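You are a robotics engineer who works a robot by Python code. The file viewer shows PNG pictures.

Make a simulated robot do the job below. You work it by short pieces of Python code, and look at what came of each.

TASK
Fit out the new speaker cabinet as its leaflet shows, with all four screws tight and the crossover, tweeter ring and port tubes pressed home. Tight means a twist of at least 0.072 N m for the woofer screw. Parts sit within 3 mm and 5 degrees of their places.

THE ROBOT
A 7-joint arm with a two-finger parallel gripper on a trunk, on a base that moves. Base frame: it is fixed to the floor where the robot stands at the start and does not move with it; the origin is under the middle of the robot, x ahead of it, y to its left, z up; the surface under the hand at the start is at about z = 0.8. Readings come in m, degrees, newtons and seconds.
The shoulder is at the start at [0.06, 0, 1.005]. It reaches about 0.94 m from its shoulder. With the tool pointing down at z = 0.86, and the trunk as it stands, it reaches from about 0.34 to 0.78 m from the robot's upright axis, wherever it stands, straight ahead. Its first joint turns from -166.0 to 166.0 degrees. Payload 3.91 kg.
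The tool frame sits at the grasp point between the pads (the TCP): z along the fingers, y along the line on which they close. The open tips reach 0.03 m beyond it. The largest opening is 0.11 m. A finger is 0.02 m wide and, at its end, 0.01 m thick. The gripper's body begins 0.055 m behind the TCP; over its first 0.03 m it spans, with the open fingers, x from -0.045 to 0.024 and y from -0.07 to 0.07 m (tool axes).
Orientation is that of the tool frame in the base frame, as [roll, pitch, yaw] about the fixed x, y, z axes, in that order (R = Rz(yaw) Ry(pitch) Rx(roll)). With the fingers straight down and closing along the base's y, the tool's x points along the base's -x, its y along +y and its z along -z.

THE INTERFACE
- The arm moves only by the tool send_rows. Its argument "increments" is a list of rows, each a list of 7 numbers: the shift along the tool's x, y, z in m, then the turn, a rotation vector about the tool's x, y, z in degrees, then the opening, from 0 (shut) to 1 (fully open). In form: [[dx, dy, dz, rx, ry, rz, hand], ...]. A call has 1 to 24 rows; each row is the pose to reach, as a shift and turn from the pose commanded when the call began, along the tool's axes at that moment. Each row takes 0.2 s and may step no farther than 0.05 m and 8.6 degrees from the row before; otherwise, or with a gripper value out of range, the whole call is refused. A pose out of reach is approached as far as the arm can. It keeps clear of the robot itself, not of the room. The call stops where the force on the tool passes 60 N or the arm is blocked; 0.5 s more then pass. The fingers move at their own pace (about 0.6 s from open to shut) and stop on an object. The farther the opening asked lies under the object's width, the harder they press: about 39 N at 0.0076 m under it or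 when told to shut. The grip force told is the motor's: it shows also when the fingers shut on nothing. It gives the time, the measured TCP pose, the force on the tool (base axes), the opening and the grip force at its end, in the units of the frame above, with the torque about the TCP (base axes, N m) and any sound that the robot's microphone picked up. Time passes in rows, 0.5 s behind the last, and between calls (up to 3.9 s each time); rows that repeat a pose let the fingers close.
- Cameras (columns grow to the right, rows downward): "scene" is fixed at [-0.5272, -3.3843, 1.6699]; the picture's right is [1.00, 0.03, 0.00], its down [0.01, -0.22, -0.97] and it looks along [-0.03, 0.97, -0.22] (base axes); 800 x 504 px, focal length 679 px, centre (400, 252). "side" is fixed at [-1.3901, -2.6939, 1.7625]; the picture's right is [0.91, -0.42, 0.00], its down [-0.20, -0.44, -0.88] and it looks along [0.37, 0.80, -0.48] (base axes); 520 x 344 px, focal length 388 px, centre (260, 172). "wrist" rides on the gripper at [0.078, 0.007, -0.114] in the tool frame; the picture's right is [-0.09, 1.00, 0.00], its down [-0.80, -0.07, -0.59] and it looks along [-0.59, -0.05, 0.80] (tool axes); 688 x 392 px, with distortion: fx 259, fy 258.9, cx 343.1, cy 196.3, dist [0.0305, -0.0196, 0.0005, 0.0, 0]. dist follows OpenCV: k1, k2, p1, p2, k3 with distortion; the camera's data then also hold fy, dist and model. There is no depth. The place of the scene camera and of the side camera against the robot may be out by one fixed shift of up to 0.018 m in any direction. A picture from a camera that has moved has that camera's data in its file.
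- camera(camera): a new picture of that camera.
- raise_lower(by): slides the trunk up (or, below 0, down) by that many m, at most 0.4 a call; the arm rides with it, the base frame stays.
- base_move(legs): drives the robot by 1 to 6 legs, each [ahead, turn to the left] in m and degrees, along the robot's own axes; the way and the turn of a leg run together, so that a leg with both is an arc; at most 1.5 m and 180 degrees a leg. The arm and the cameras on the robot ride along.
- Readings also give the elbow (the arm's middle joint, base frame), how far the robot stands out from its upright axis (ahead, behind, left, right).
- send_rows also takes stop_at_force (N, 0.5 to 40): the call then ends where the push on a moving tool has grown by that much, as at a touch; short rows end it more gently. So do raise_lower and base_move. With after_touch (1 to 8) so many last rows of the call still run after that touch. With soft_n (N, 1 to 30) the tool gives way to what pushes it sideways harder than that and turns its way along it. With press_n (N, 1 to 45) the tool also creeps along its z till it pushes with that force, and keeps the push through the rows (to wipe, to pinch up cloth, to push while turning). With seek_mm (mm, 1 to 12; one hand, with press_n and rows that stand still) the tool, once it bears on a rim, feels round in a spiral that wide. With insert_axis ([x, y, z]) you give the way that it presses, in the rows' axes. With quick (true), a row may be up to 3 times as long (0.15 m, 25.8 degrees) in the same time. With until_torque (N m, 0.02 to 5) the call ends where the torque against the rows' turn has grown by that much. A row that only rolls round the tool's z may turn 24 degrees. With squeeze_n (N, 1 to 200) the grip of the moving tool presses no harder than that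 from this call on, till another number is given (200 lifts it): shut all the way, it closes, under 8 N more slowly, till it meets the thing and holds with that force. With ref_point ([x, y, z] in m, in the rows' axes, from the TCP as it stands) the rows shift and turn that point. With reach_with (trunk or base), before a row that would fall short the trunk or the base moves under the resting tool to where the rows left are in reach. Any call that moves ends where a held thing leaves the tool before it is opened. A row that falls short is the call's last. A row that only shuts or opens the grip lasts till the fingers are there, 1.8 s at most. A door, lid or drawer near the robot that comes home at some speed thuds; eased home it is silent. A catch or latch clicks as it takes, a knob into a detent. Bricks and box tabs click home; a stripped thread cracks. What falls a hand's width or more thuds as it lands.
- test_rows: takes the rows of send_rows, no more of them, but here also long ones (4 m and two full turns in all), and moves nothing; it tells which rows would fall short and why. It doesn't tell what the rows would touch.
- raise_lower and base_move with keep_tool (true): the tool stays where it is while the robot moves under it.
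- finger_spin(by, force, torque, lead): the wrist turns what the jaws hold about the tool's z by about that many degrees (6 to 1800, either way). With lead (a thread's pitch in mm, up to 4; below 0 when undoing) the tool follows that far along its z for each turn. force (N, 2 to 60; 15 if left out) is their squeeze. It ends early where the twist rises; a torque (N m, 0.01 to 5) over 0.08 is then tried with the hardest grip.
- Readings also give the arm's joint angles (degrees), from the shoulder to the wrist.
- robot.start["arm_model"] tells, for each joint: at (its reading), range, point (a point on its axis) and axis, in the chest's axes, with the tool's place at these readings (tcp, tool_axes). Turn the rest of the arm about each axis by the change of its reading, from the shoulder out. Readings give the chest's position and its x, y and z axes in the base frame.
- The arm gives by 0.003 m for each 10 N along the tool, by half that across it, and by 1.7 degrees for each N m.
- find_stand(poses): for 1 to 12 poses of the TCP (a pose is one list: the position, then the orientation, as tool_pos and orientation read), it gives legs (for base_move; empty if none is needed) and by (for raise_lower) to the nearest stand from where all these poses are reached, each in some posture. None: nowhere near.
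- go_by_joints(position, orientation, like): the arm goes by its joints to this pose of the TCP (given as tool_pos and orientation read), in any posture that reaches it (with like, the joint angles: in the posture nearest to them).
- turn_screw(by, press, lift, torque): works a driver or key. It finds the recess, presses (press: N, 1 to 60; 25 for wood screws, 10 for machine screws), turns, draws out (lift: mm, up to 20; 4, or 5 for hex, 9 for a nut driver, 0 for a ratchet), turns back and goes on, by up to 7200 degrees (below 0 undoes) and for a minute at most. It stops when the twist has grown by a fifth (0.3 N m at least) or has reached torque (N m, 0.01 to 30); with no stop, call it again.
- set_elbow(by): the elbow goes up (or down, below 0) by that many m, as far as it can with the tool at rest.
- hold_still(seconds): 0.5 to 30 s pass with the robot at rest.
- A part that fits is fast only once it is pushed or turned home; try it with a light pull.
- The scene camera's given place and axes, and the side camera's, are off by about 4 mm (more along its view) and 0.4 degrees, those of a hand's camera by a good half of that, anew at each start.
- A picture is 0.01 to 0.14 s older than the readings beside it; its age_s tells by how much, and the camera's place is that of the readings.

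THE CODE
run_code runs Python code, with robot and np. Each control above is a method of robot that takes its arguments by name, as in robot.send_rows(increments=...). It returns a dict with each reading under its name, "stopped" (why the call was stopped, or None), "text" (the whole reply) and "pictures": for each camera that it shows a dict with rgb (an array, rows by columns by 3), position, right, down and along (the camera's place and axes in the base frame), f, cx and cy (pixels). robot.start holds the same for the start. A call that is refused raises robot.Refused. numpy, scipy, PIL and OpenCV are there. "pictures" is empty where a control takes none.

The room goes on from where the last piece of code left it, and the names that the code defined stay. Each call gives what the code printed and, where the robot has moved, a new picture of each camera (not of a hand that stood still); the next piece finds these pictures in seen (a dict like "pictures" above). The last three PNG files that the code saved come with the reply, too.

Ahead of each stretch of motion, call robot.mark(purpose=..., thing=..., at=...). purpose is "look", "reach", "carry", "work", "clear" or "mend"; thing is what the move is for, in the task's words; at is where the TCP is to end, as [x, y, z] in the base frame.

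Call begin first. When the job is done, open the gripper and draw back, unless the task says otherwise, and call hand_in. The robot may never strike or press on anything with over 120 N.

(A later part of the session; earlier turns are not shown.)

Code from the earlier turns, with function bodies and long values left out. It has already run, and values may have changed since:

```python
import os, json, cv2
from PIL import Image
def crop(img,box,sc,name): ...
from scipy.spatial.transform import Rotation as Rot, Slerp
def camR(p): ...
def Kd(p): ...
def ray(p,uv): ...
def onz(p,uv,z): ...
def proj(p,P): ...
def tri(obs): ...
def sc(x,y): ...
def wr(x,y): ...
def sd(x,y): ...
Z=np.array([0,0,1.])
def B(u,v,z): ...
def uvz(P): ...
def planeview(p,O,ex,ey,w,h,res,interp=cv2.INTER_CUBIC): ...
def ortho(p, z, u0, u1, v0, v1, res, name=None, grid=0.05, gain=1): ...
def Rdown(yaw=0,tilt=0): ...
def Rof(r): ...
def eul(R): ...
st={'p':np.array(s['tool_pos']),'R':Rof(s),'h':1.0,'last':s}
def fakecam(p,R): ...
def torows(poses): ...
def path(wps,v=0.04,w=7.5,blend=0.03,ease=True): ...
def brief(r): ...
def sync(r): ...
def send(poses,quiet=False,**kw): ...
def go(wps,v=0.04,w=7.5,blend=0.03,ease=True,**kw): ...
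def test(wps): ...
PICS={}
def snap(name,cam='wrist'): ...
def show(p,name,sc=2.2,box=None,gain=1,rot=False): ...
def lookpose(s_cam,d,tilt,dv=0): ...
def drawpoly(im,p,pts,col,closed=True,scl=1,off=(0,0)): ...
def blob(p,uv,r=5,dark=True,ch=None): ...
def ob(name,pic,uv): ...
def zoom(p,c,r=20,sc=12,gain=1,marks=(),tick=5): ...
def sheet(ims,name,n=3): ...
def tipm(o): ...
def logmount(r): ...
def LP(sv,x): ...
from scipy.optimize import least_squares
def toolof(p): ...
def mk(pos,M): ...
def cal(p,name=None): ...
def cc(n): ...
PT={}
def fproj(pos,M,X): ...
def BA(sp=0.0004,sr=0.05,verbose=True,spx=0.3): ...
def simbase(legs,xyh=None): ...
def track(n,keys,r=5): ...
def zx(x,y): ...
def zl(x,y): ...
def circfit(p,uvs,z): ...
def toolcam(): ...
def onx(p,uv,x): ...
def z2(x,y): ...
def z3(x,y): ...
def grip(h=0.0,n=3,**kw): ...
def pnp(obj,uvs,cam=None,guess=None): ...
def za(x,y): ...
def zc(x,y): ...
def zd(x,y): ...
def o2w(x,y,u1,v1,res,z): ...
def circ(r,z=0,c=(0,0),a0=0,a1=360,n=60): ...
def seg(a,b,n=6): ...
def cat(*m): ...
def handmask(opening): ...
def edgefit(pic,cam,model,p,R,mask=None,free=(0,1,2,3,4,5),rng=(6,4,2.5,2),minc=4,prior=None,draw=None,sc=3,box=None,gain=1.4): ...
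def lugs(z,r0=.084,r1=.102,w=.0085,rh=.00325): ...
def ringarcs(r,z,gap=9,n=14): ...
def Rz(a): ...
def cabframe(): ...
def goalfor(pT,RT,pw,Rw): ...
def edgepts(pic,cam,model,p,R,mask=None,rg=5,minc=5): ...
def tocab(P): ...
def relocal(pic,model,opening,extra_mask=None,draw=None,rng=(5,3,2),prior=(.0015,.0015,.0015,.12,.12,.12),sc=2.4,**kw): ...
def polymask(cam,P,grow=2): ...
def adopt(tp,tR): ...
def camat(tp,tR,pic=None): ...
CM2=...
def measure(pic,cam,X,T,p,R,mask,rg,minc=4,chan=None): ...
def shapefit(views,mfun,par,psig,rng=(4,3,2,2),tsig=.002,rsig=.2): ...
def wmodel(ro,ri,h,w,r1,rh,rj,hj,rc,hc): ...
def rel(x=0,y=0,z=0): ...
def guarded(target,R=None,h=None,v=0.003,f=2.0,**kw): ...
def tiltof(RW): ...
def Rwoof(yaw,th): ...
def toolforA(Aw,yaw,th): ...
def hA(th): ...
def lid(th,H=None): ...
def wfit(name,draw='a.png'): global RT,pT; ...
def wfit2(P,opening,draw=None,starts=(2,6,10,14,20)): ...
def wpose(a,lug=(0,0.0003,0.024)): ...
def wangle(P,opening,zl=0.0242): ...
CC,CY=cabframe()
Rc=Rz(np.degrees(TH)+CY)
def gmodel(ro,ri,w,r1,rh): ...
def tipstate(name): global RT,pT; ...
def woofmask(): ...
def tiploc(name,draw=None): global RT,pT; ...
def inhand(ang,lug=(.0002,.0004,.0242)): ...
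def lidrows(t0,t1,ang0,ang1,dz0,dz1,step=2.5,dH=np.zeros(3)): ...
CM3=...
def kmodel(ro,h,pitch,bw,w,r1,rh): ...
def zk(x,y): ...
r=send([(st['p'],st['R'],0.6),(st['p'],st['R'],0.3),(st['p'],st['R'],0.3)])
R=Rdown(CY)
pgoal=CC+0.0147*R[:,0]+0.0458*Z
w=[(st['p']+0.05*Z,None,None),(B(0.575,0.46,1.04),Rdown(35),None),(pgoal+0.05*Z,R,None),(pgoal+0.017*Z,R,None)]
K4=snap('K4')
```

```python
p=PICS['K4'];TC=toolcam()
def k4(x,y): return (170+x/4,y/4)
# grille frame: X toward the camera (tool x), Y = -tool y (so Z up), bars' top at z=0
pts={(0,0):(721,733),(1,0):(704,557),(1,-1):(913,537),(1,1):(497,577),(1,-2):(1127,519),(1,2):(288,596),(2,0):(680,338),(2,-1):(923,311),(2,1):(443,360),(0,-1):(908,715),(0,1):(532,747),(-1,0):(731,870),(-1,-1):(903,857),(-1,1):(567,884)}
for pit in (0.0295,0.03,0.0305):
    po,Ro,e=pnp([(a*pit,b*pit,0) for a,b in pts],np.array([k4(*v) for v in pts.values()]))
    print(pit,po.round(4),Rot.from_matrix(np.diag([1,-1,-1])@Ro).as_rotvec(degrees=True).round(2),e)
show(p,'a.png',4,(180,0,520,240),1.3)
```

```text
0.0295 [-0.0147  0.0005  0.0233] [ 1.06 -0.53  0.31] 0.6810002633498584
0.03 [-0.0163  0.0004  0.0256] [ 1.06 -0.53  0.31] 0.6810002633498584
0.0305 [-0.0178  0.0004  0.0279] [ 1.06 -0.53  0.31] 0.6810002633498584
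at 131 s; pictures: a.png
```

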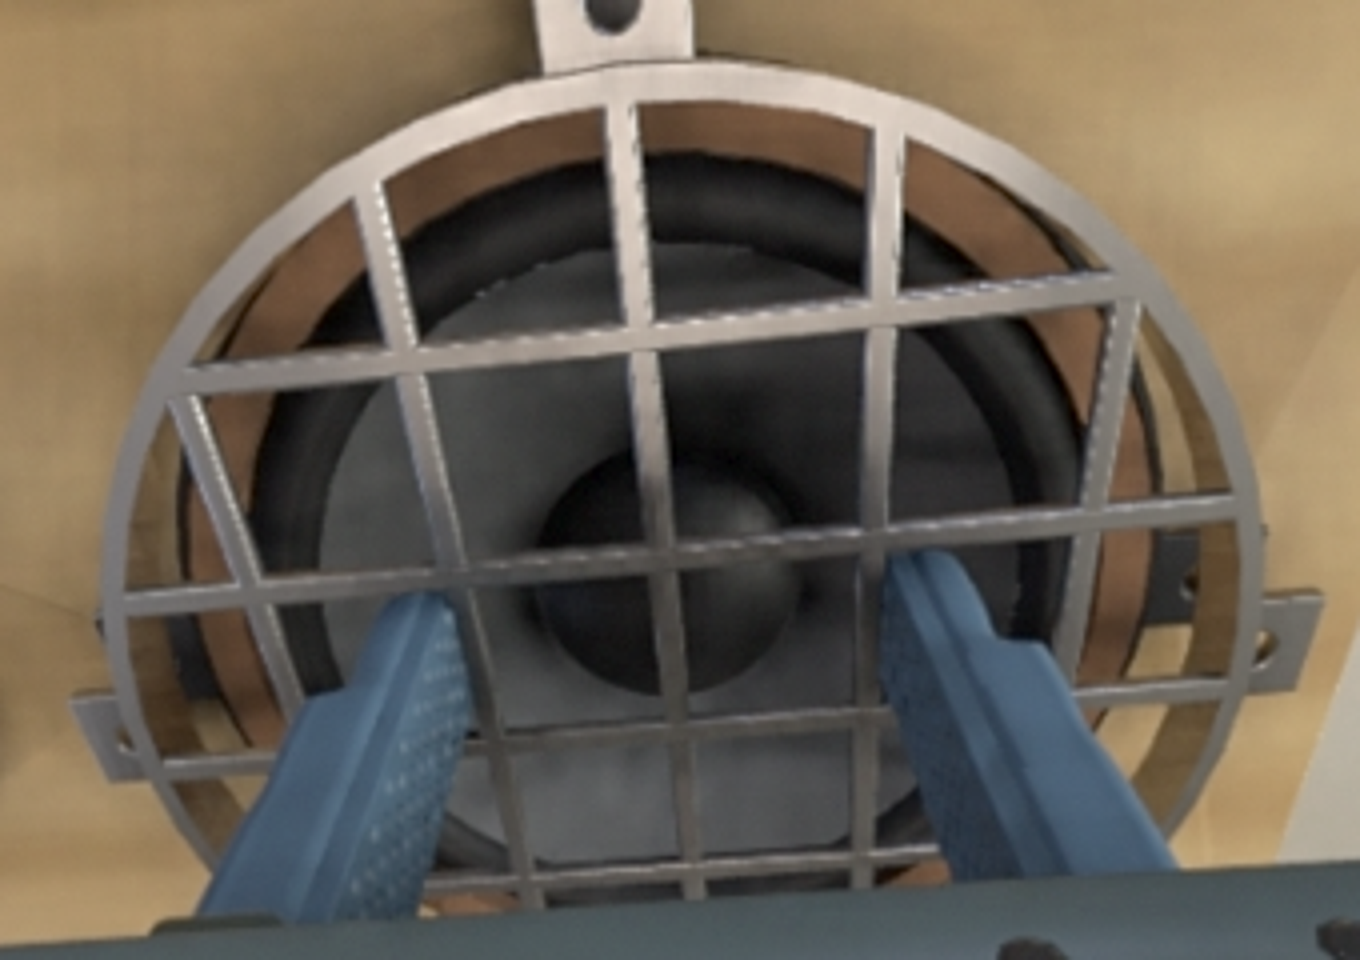

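```python
ims=[cv2.resize(PICS[n]['rgb'],None,fx=1.3,fy=1.3,interpolation=cv2.INTER_CUBIC) for n in ['K1','K2','K3','V22']]
sheet(ims,'a.png',2)
for n in ['K1','K2','K3','V22']: print(n,uvz(cc(n)['tp']),eul(cc(n)['tR']))
```

```text
K1 [0.5929 0.5279 0.9015] [ 179.9544   -0.6457 -117.8061]
K2 [0.5956 0.5296 0.8583] [ 179.8255    0.2528 -117.8242]
K3 [0.5934 0.5284 0.8407] [ 179.9252    0.2983 -117.7565]
V22 [0.4755 0.1892 1.0716] [ 179.7795   -2.6549 -154.6797]
at 131 s; pictures: a.png
```

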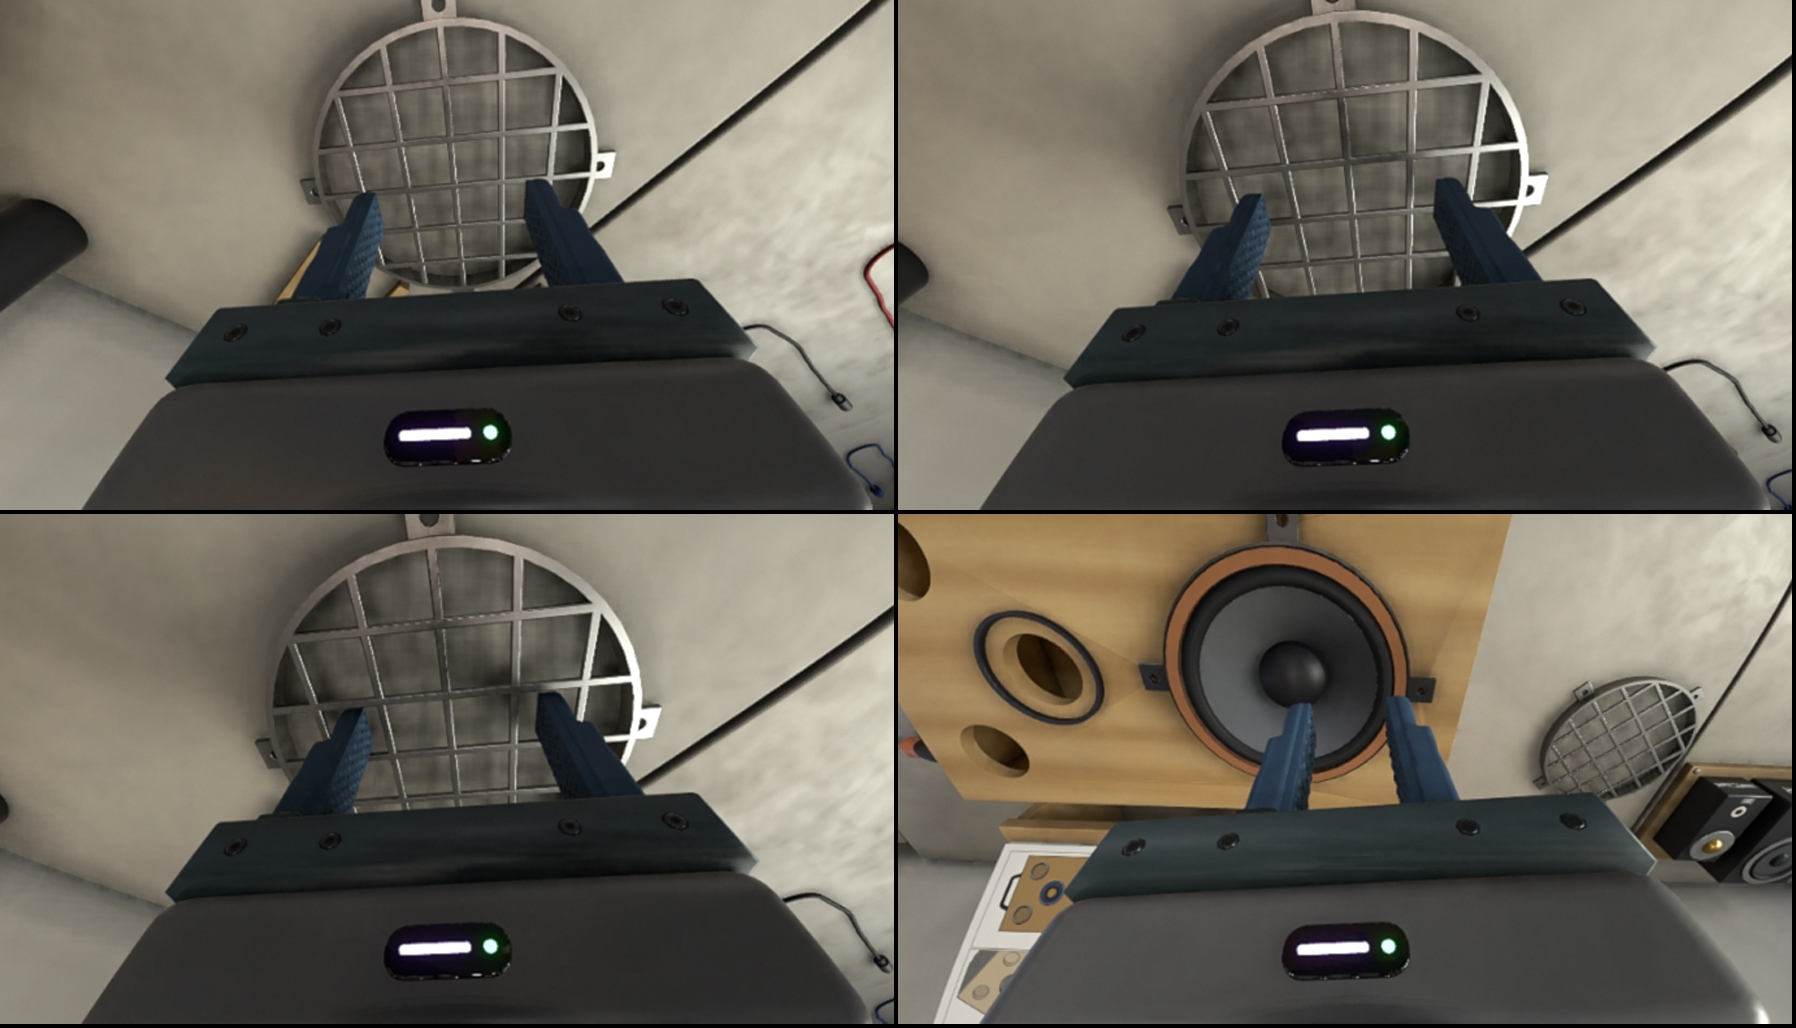

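```python
ims=[zoom(PICS['K1'],(337,12),16,12,1.3),zoom(PICS['K1'],(463,127),16,12,1.0),zoom(PICS['K1'],(241,146),16,12,1.6),
zoom(PICS['K4'],(333,12),16,12,1.3),zoom(PICS['K4'],(497,161),16,12,1.3),zoom(PICS['K4'],(209,185),16,12,1.3)]
sheet(ims,'a.png',3)
show(PICS['K1'],'b.png',5,(220,0,480,230),1.3)
```

```text
at 131 s; pictures: a.png, b.png
```

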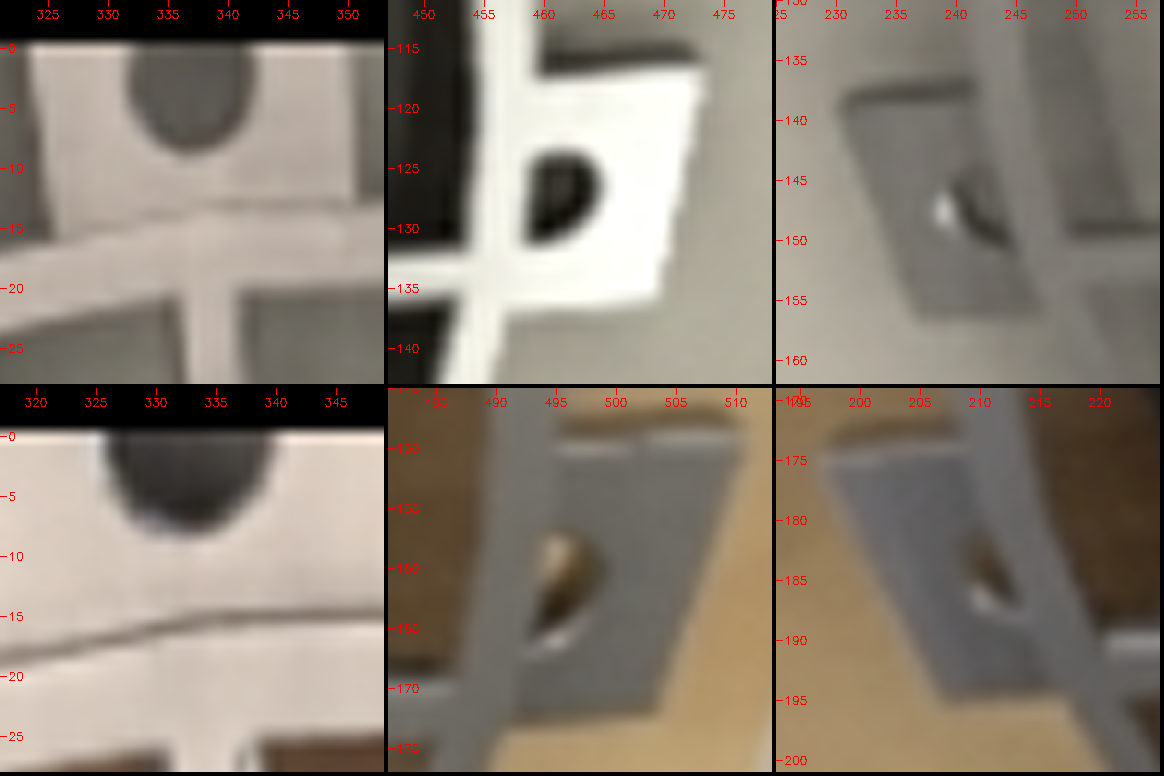

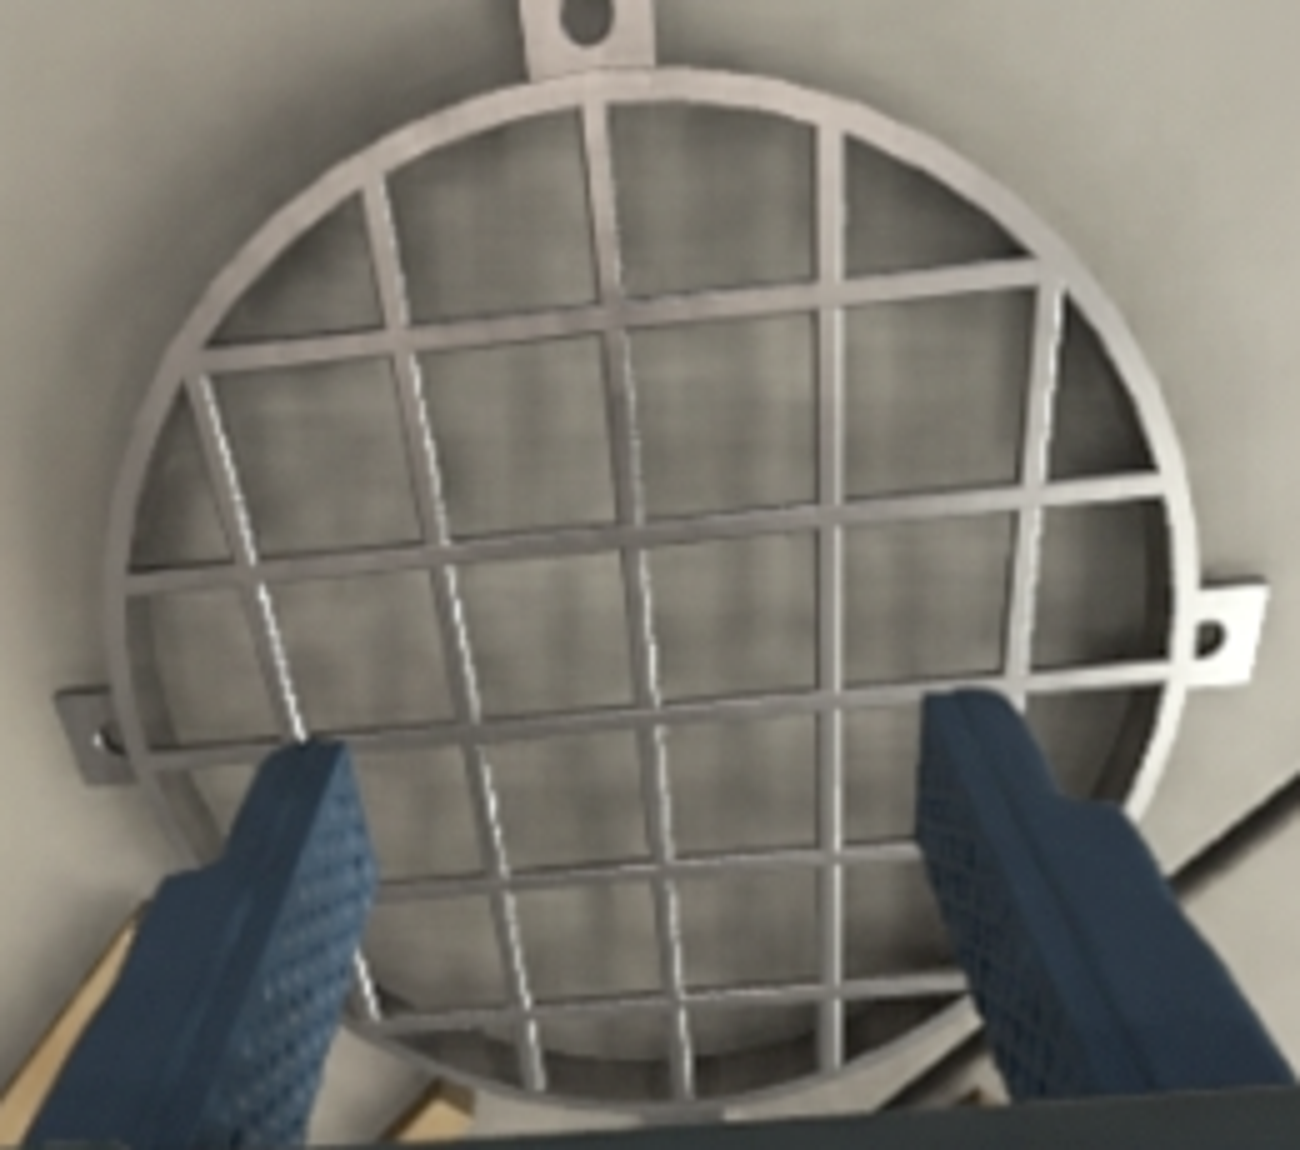

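```python
def k1(x,y): return (220+x/5,y/5)
P1={(2,0):(613,313),(2,-1):(830,294),(2,1):(400,340),(1,0):(632,534),(1,-1):(830,514),(1,-2):(1030,495),(1,1):(441,556),(1,2):(252,574),(0,0):(650,714),(0,-1):(830,697),(0,-2):(1016,683),(0,1):(472,730),(-1,0):(664,869),(-1,-1):(830,855),(-1,1):(501,883),(-2,0):(677,1001),(-2,-1):(830,991),(-2,1):(526,1013)}
D={'K1':dict(cr={k:k1(*v) for k,v in P1.items()},cor={(-1,1):(473.6,116.3),(-1,-1):(469.6,135.5),(1,1):(230.4,138.7),(1,-1):(236.5,156.6)},
  he={0:[(331.5,2.7),(342.3,2.2),(337,8.6),(333.2,6.8),(340.8,6.6)],-1:[(464.8,126.4),(461.5,123.5),(459,131.3),(463.3,129.6)],1:[(238.6,146),(239.3,149),(243,150.9)]}),
 'K4':dict(cr={k:k4(*v) for k,v in pts.items()},cor={(-1,1):(511,149),(-1,-1):(503.6,172),(1,1):(196.8,175),(1,-1):(206.7,195.3)},
  he={0:[(325.8,1),(339.8,.5),(332.8,8.5),(327.8,6),(337.8,5.6)],-1:[(499.3,160),(495.5,157),(497,165),(493,167.5)],1:[(208.3,183),(209.3,187),(213,188.5)]})}
def fitg():
    def f(x):
        pit,d,r1,w,rh=x[:5];res=[(rh-.0031)/.0003]
        for i,(n,o) in enumerate(D.items()):
            pp=x[5+6*i:8+6*i];RR=np.diag([1.,-1,-1])@Rot.from_rotvec(x[8+6*i:11+6*i]).as_matrix()
            for (a,b),uv in o['cr'].items(): res+=list((proj(TC,pp+RR@np.array([a*pit,b*pit,-.001]))-uv)/.4)
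            for (s,t),uv in o['cor'].items(): res+=list((proj(TC,pp+RR@np.array([t*w,s*r1,-d]))-uv)/.3)
            for s,l in o['he'].items():
                c=np.array([.094,0,-d]) if s==0 else np.array([0,s*.094,-d])
                for uv in l:
                    v=RR.T@ray(TC,np.array(uv));oo=RR.T@(TC['position']-pp);q=oo+v*(-d-oo[2])/v[2]
                    res.append((np.linalg.norm(q-c)-rh)/.0002)
        return np.array(res)
    so=least_squares(f,np.r_[.03,.0115,.102,.0085,.0031,-.0147,0,.085,0,0,0,-.0147,0,.023,0,0,0],x_scale=1e-3,loss='soft_l1')
    return so
so=fitg();x=so.x;sd=np.sqrt(np.diag(np.linalg.inv(so.jac.T@so.jac)))
print((x[:5]*1e3).round(2),(sd[:5]*1e3).round(2),2*so.cost,len(so.fun))
for i in(0,1): print((x[5+6*i:8+6*i]*1e3).round(1),np.degrees(x[8+6*i:11+6*i]).round(2),(sd[5+6*i:8+6*i]*1e3).round(1),np.degrees(sd[8+6*i:11+6*i]).round(2))
gp=x[11:14].copy();gR=np.diag([1.,-1,-1])@Rot.from_rotvec(x[14:17]).as_matrix();gpar=x[:5].copy()
gm=polymask(TC,gp+circ(.108,-.006)[0]@gR.T,3)
tp,tR=relocal(p,CM3,0.0638,gm,draw='a.png')
tp2,tR2=relocal(p,CM2,0.0638,gm,draw='b.png')
```

```text
[ 29.92  11.9  102.56   8.42   3.61] [0.07 0.24 0.14 0.11 0.07] 94.58178637252449 105
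[-17.3   1.4  85.4] [0.37 0.25 0.53] [0.2 0.1 0.3] [0.15 0.34 0.07]
[-16.2   0.4  24.5] [ 0.19 -0.23  0.35] [0.1 0.1 0.2] [0.08 0.36 0.05]
reloc: tool [0.4788 0.1488 1.0114] minus cmd (mm) [ 2.9  0.9 -1.6] rot vs cmd (uvz) [ 0.33 -0.2   0.01] rms 0.07 23
reloc: tool [0.4791 0.149  1.0107] minus cmd (mm) [ 3.2  1.1 -2.4] rot vs cmd (uvz) [ 0.34 -0.22  0.03] rms 0.05 8
at 131 s; pictures: a.png, b.png
```

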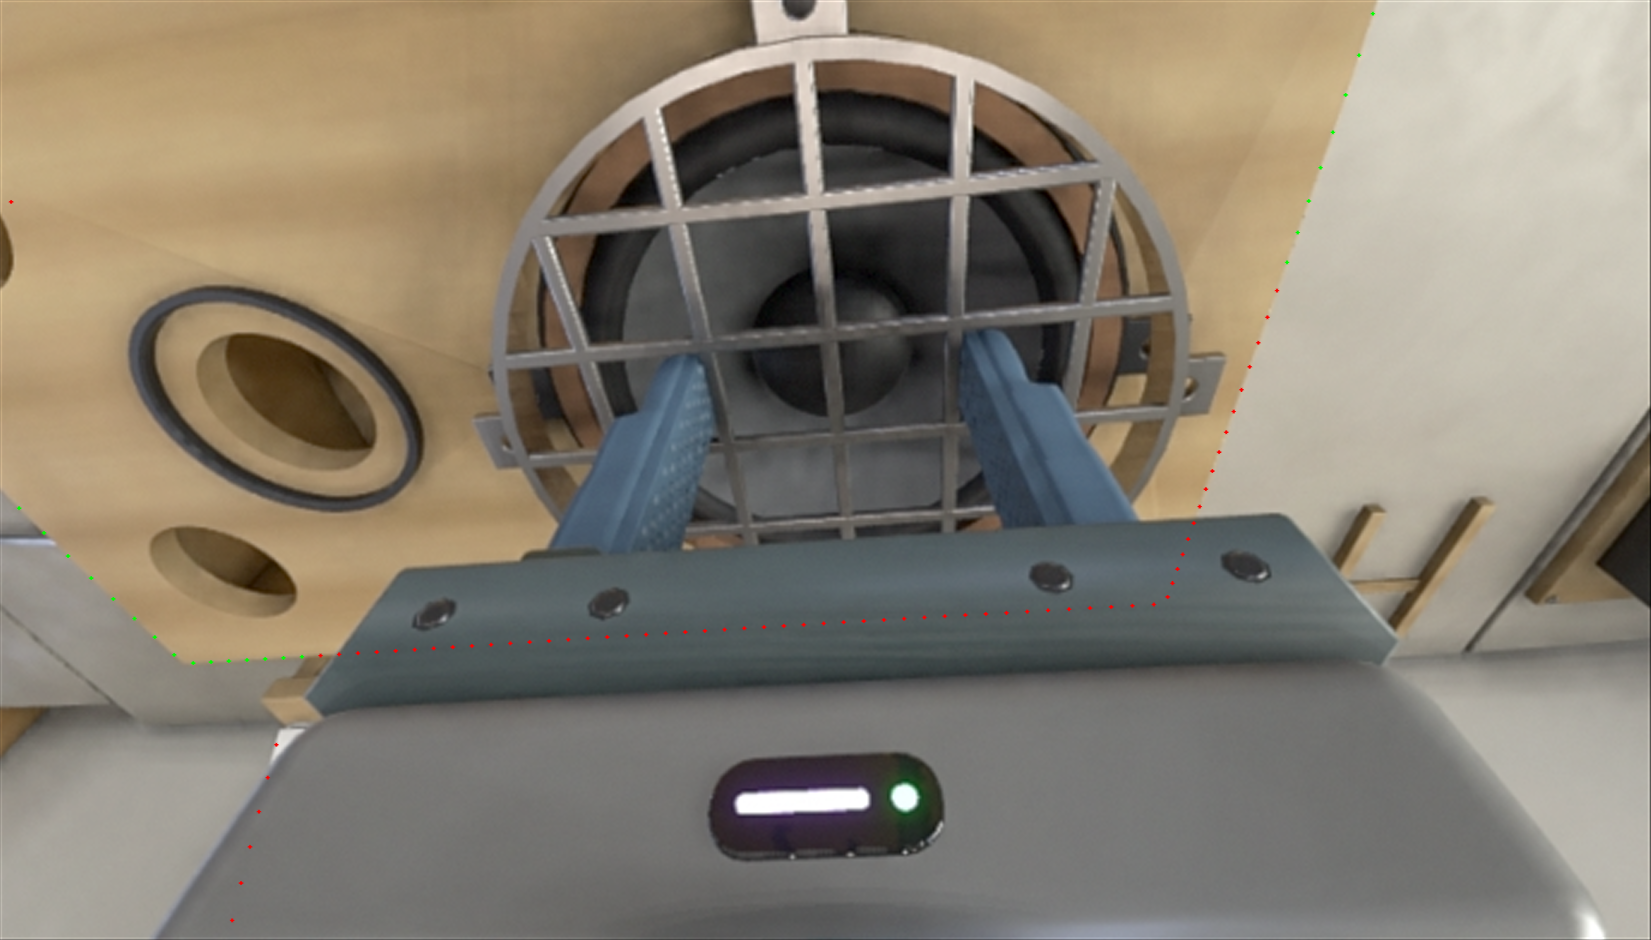

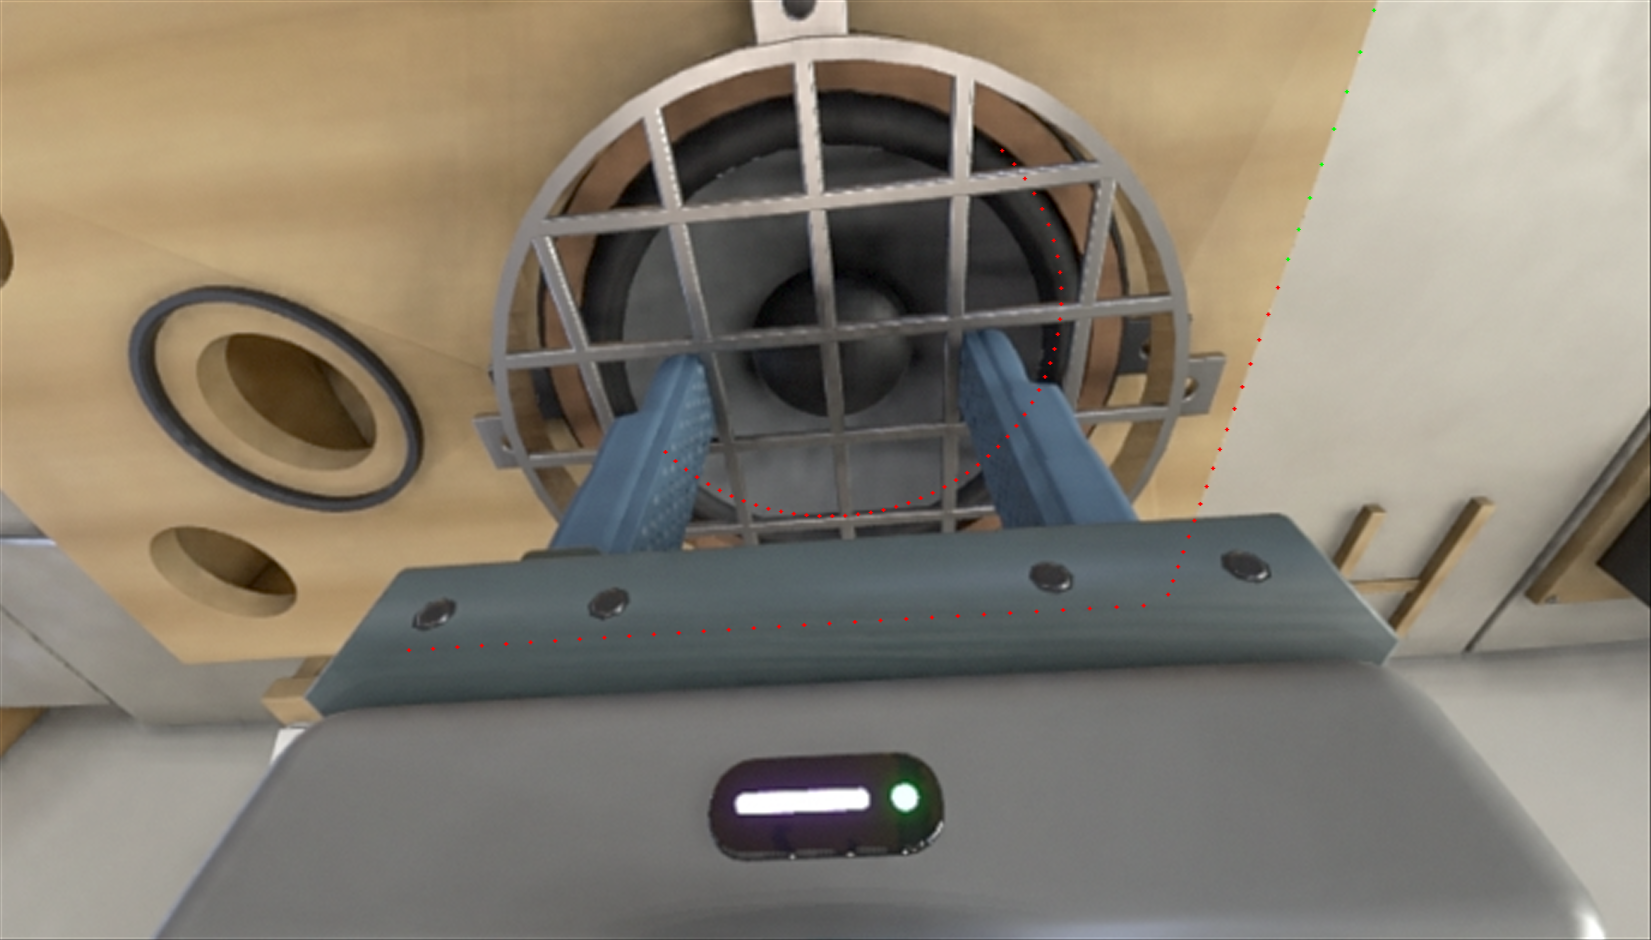

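```python
for n in ['V22','V21','V20','V12','V11','V10','G8','G7','G6','X8','X7','X6','X5','C2','C3','W0']: 
    q=cc(n);print(n,uvz(q['tp']),eul(q['tR']).round(1),proj(q,B(.492,-.021,.95)).round(0),proj(q,B(.421,-.091,.95)).round(0),proj(q,B(.562,-.09,.95)).round(0))
ims=[cv2.resize(PICS[n]['rgb'],None,fx=.9,fy=.9,interpolation=cv2.INTER_CUBIC) for n in ['W0','C2','C3','X1','X3','X5','X6','X8','G6','G8','V10','V20']]
sheet(ims,'a.png',3)
```

```text
V22 [0.4755 0.1892 1.0716] [ 179.8   -2.7 -154.7] [117. 120.] [-1. 31.] [ 79. 182.]
V21 [0.5835 0.1501 0.9844] [ 179.8    1.7 -162.4] [-22.  15.] [2868. 1589.] [-29. 152.]
V20 [0.5857 0.1497 0.984 ] [ 179.8    2.3 -162.3] [-25.  10.] [3760. 2098.] [-32. 149.]
V12 [0.4539 0.1482 1.1487] [-179.5   55.  -162.4] [ 93. -78.] [336. 192.] [94. -1.]
V11 [0.4505 0.1476 1.1435] [-179.6   54.9 -162.6] [ 98. -67.] [221. 108.] [99.  7.]
V10 [0.4532 0.1485 1.1513] [-179.4   55.1 -162.5] [ 94. -81.] [328. 186.] [95. -4.]
G8 [0.4441 0.1108 1.0487] [-179.6   -0.   152.9] [303. 231.] [216. 235.] [315. 284.]
G7 [0.4376 0.091  0.9801] [-179.7   -0.2  153. ] [311. 277.] [201. 282.] [324. 332.]
G6 [0.4365 0.0903 0.9855] [-179.8   -0.4  153. ] [312. 273.] [205. 277.] [326. 328.]
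X8 [0.4896 0.1542 0.8601] [-180.    -0.1  108.4] [369. 488.] [283. 499.] [458. 497.]
X7 [0.4902 0.1536 0.9133] [-180.     0.1  108.3] [364. 389.] [293. 417.] [439. 414.]
X6 [0.4903 0.164  1.0164] [179.9  -0.2 107.8] [360. 285.] [308. 320.] [416. 315.]
X5 [ 0.6813 -0.3417  1.0244] [-179.8   -0.1  107.2] [13741548. 18836173.] [23640. 19688.] [ 8896. 15233.]
C2 [0.4835 0.166  1.0438] [179.9  -9.9 122.5] [325. 296.] [262. 328.] [371. 342.]
C3 [0.4811 0.1697 1.0435] [179.9  -9.9 122.8] [326. 299.] [262. 330.] [371. 344.]
W0 [ 0.4098 -0.0411  1.2393] [-179.9   -0.  -180. ] [377. 118.] [317.  92.] [352. 168.]
at 131 s; pictures: a.png
```

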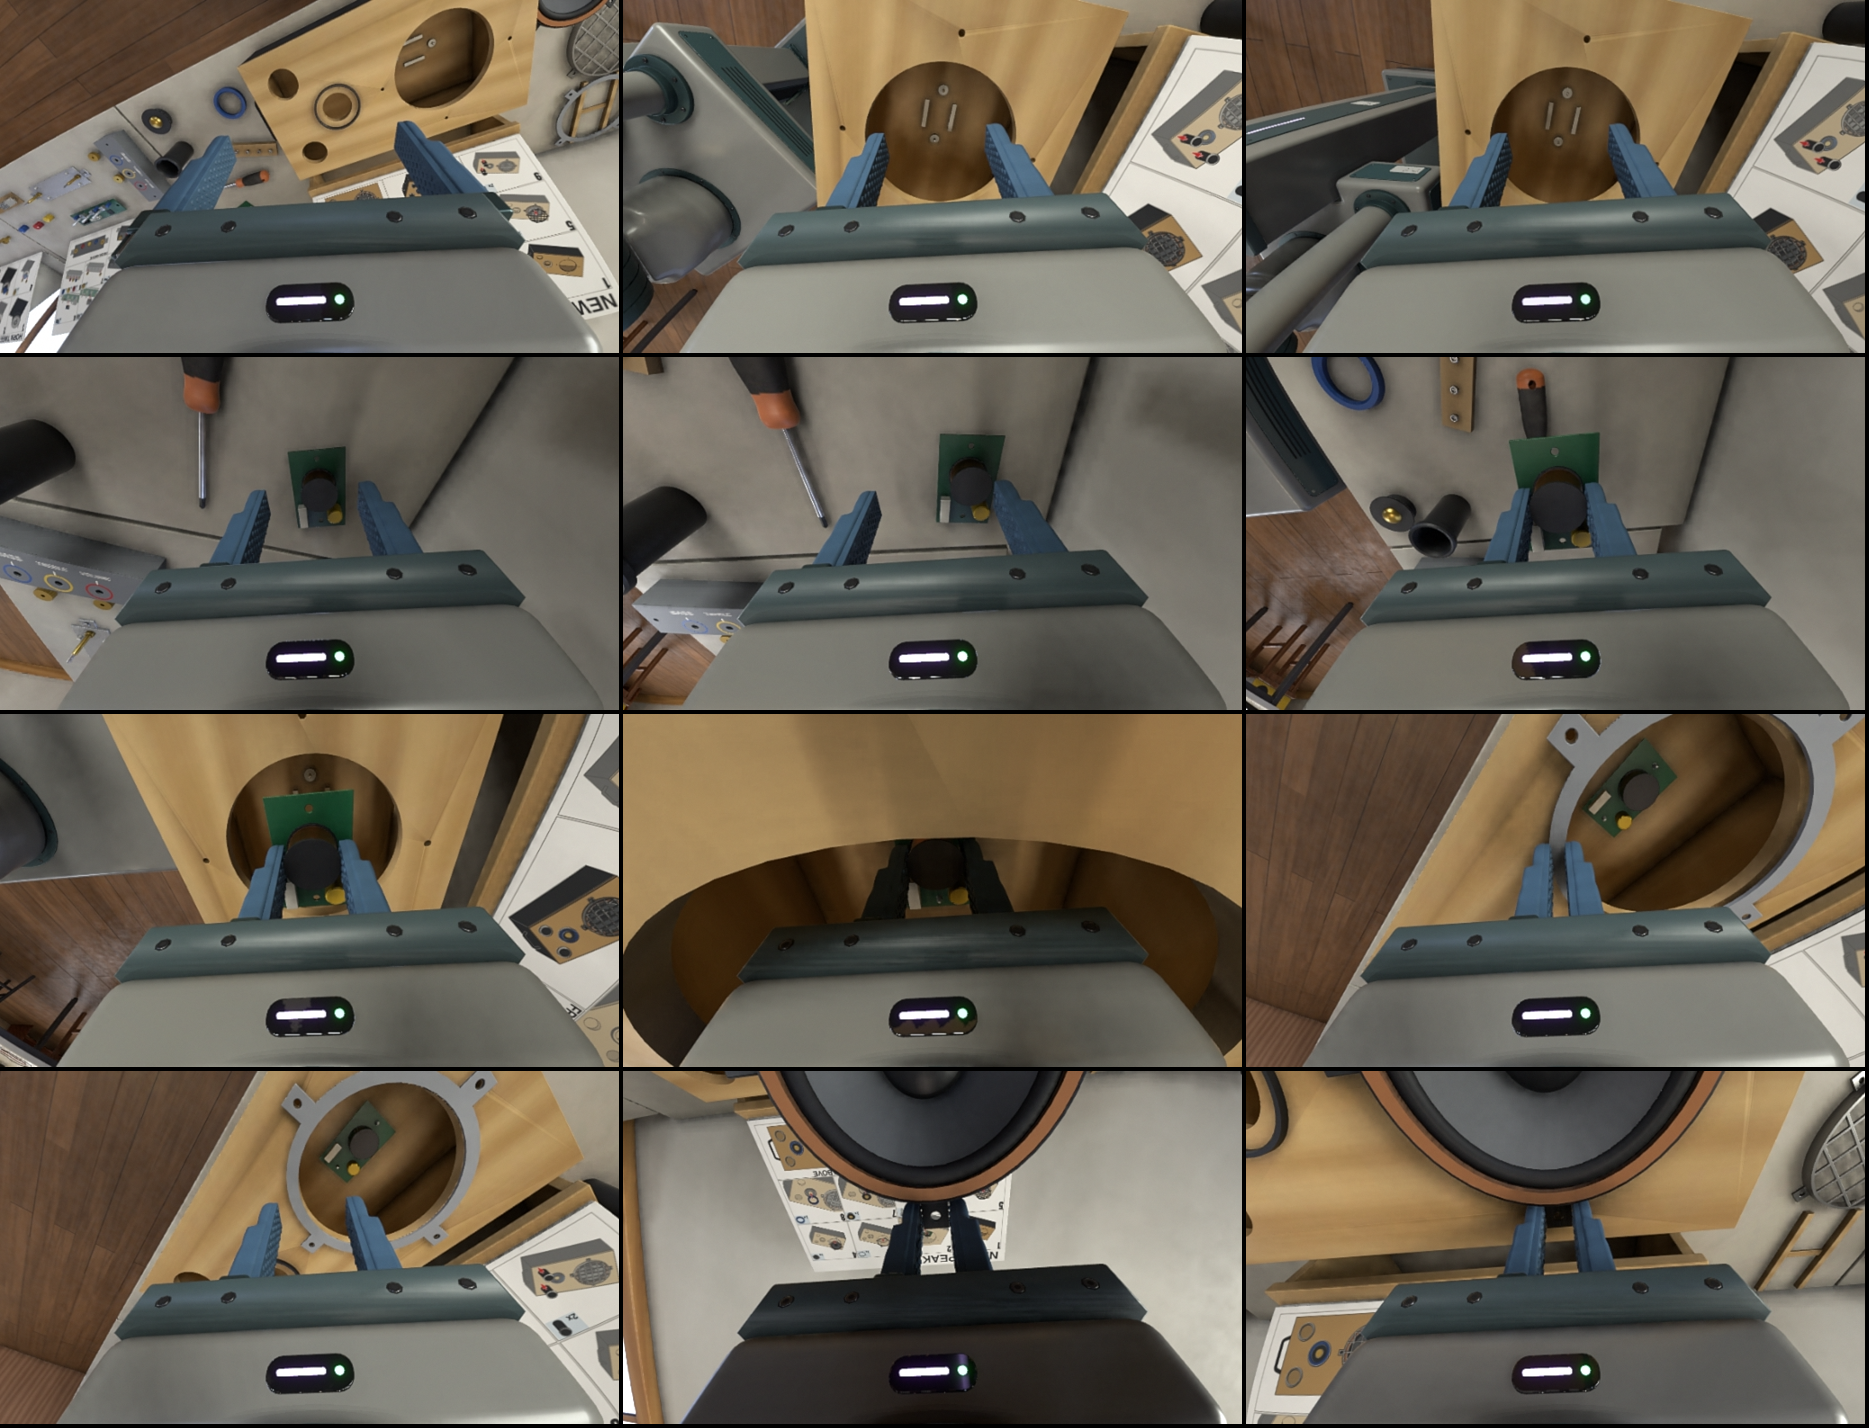

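```python
def silh(r,z0,z1,c,cam,outer=True,n=40):
    """silhouette of a round wall (z0 bottom, z1 top) seen from cam (object frame)"""
    X,T=circ(r,z1,c,n=n);N=(X-np.r_[c,z1])/r*(1 if outer else -1)
    face=((cam-X)*N).sum(1)>0;X[face,2]=z0;return X,T
def shapefit2(views,mfun,par,psig,rng=(4,3,2,2),tsig=.002,rsig=.2,draw=None,sc=2.4):
    par=np.array(par,float);par0=par.copy();D=np.zeros((len(views),6));k=len(par)
    def pose(v,d): return v[2]+d[:3],v[3]@Rot.from_rotvec(d[3:]).as_matrix()
    cams=[(v[1]['position']-v[2])@v[3] for v in views]
    for rg in rng:
        Ms=[measure(v[0],v[1],*mfun(c,*par),*pose(v,d),v[4],rg) for v,d,c in zip(views,D,cams)]
        def f(x):
            r=[(x[:k]-par0)/psig*.3]
            for v,d,(E,n,ok),c in zip(views,x[k:].reshape(-1,6),Ms,cams):
                X,_=mfun(c,*x[:k]);p,R=pose(v,d);r+=[((fproj(v[1]['position'],camR(v[1]),p+X[ok]@R.T)-E[ok])*n[ok]).sum(1),d[:3]/tsig*.3,np.degrees(d[3:])/rsig*.3]
            return np.concatenate(r)
        so=least_squares(f,np.r_[par,D.ravel()],loss='soft_l1',f_scale=.3,x_scale=1e-3);par=so.x[:k];D=so.x[k:].reshape(-1,6)
    print('par',(par*1e3).round(2),'rms',np.median(np.abs(so.fun)).round(2));print(np.c_[D[:,:3]*1e3,np.degrees(D[:,3:])].round(2))
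    if draw:
        for v,d,(E,n,ok),c,fn in zip(views,D,Ms,cams,draw):
            if fn is None: continue
            X,_=mfun(c,*par);p,R=pose(v,d);drawpts(v[0],proj(v[1],p+X@R.T),ok,fn,sc)
    return par,[pose(v,d) for v,d in zip(views,D)]
def drawpts(pic,uv,ok=None,fn='a.png',sc=2.4,box=(0,0,688,392),gain=1.3):
    im=(255*(pic['rgb']/255.)**(1/gain)).astype('u1');box=np.array(box)
    big=cv2.warpAffine(im,np.array([[sc,0,-box[0]*sc],[0,sc,-box[1]*sc]],float),(int((box[2]-box[0])*sc),int((box[3]-box[1])*sc)),flags=cv2.INTER_CUBIC)
    if ok is None: ok=np.ones(len(uv),bool)
    for u_,k in zip(uv,ok):
        if np.abs(u_).max()<5000: cv2.circle(big,tuple(np.round((u_-box[:2])*sc*16).astype(int).tolist()),20,(0,255,0) if k else (255,0,0),-1,cv2.LINE_AA,4)
    if fn: Image.fromarray(big).save(fn)
    return big
def cabm(cam,yt,rt,ro,ri,hs,xp,yp,rp):
    return cat((CM3[0][np.abs(CM3[0][:,2])<1e-6],CM3[1][np.abs(CM3[0][:,2])<1e-6]),circ(rt,0,(0,yt),n=30),silh(ro,0,hs,(0,yt),cam),silh(ri,0,hs,(0,yt),cam,False),circ(rp,0,(xp,yp),n=30),circ(rp,0,(-xp,yp),n=30))
tv,Rv=relocal(PICS['V22'],CM3,0.05)
print(tocab(B(.492,-.021,.95)),tocab(B(.421,-.091,.95)),tocab(B(.562,-.09,.95)))
views=[(PICS['V22'],camat(tv,Rv),CC,Rc,handmask(.055)),(PICS['K4'],camat(tp,tR),CC,Rc,handmask(.0638)|gm),(PICS['W0'],cc('W0'),CC,Rc,handmask(.11))]
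cpar,ps=shapefit2(views,cabm,[-.169,.025,.04,.036,.004,.0705,-.239,.025],np.full(8,.005),rng=(6,4,3,2,2),draw=['a.png','b.png','c.png'])
```

```text
reloc: tool [0.4749 0.189  1.0718] minus cmd (mm) [-0.9 41.1 58.8] rot vs cmd (uvz) [0.   2.67 7.55] rms 0.08 58
[-0.0002 -0.1691 -0.0002] [-0.0719 -0.2384 -0.0002] [ 0.0691 -0.2387 -0.0002]
par [-174.01   25.46   39.9    36.78   -3.7    70.13 -244.49   25.2 ] rms 0.14
[[-0.03 -0.05  0.11  0.02 -0.01  0.03]
 [ 0.36  0.06  0.04  0.01 -0.06 -0.03]
 [-0.07  0.57  0.15 -0.18  0.06 -0.12]]
at 131 s; pictures: a.png, b.png, c.png
```

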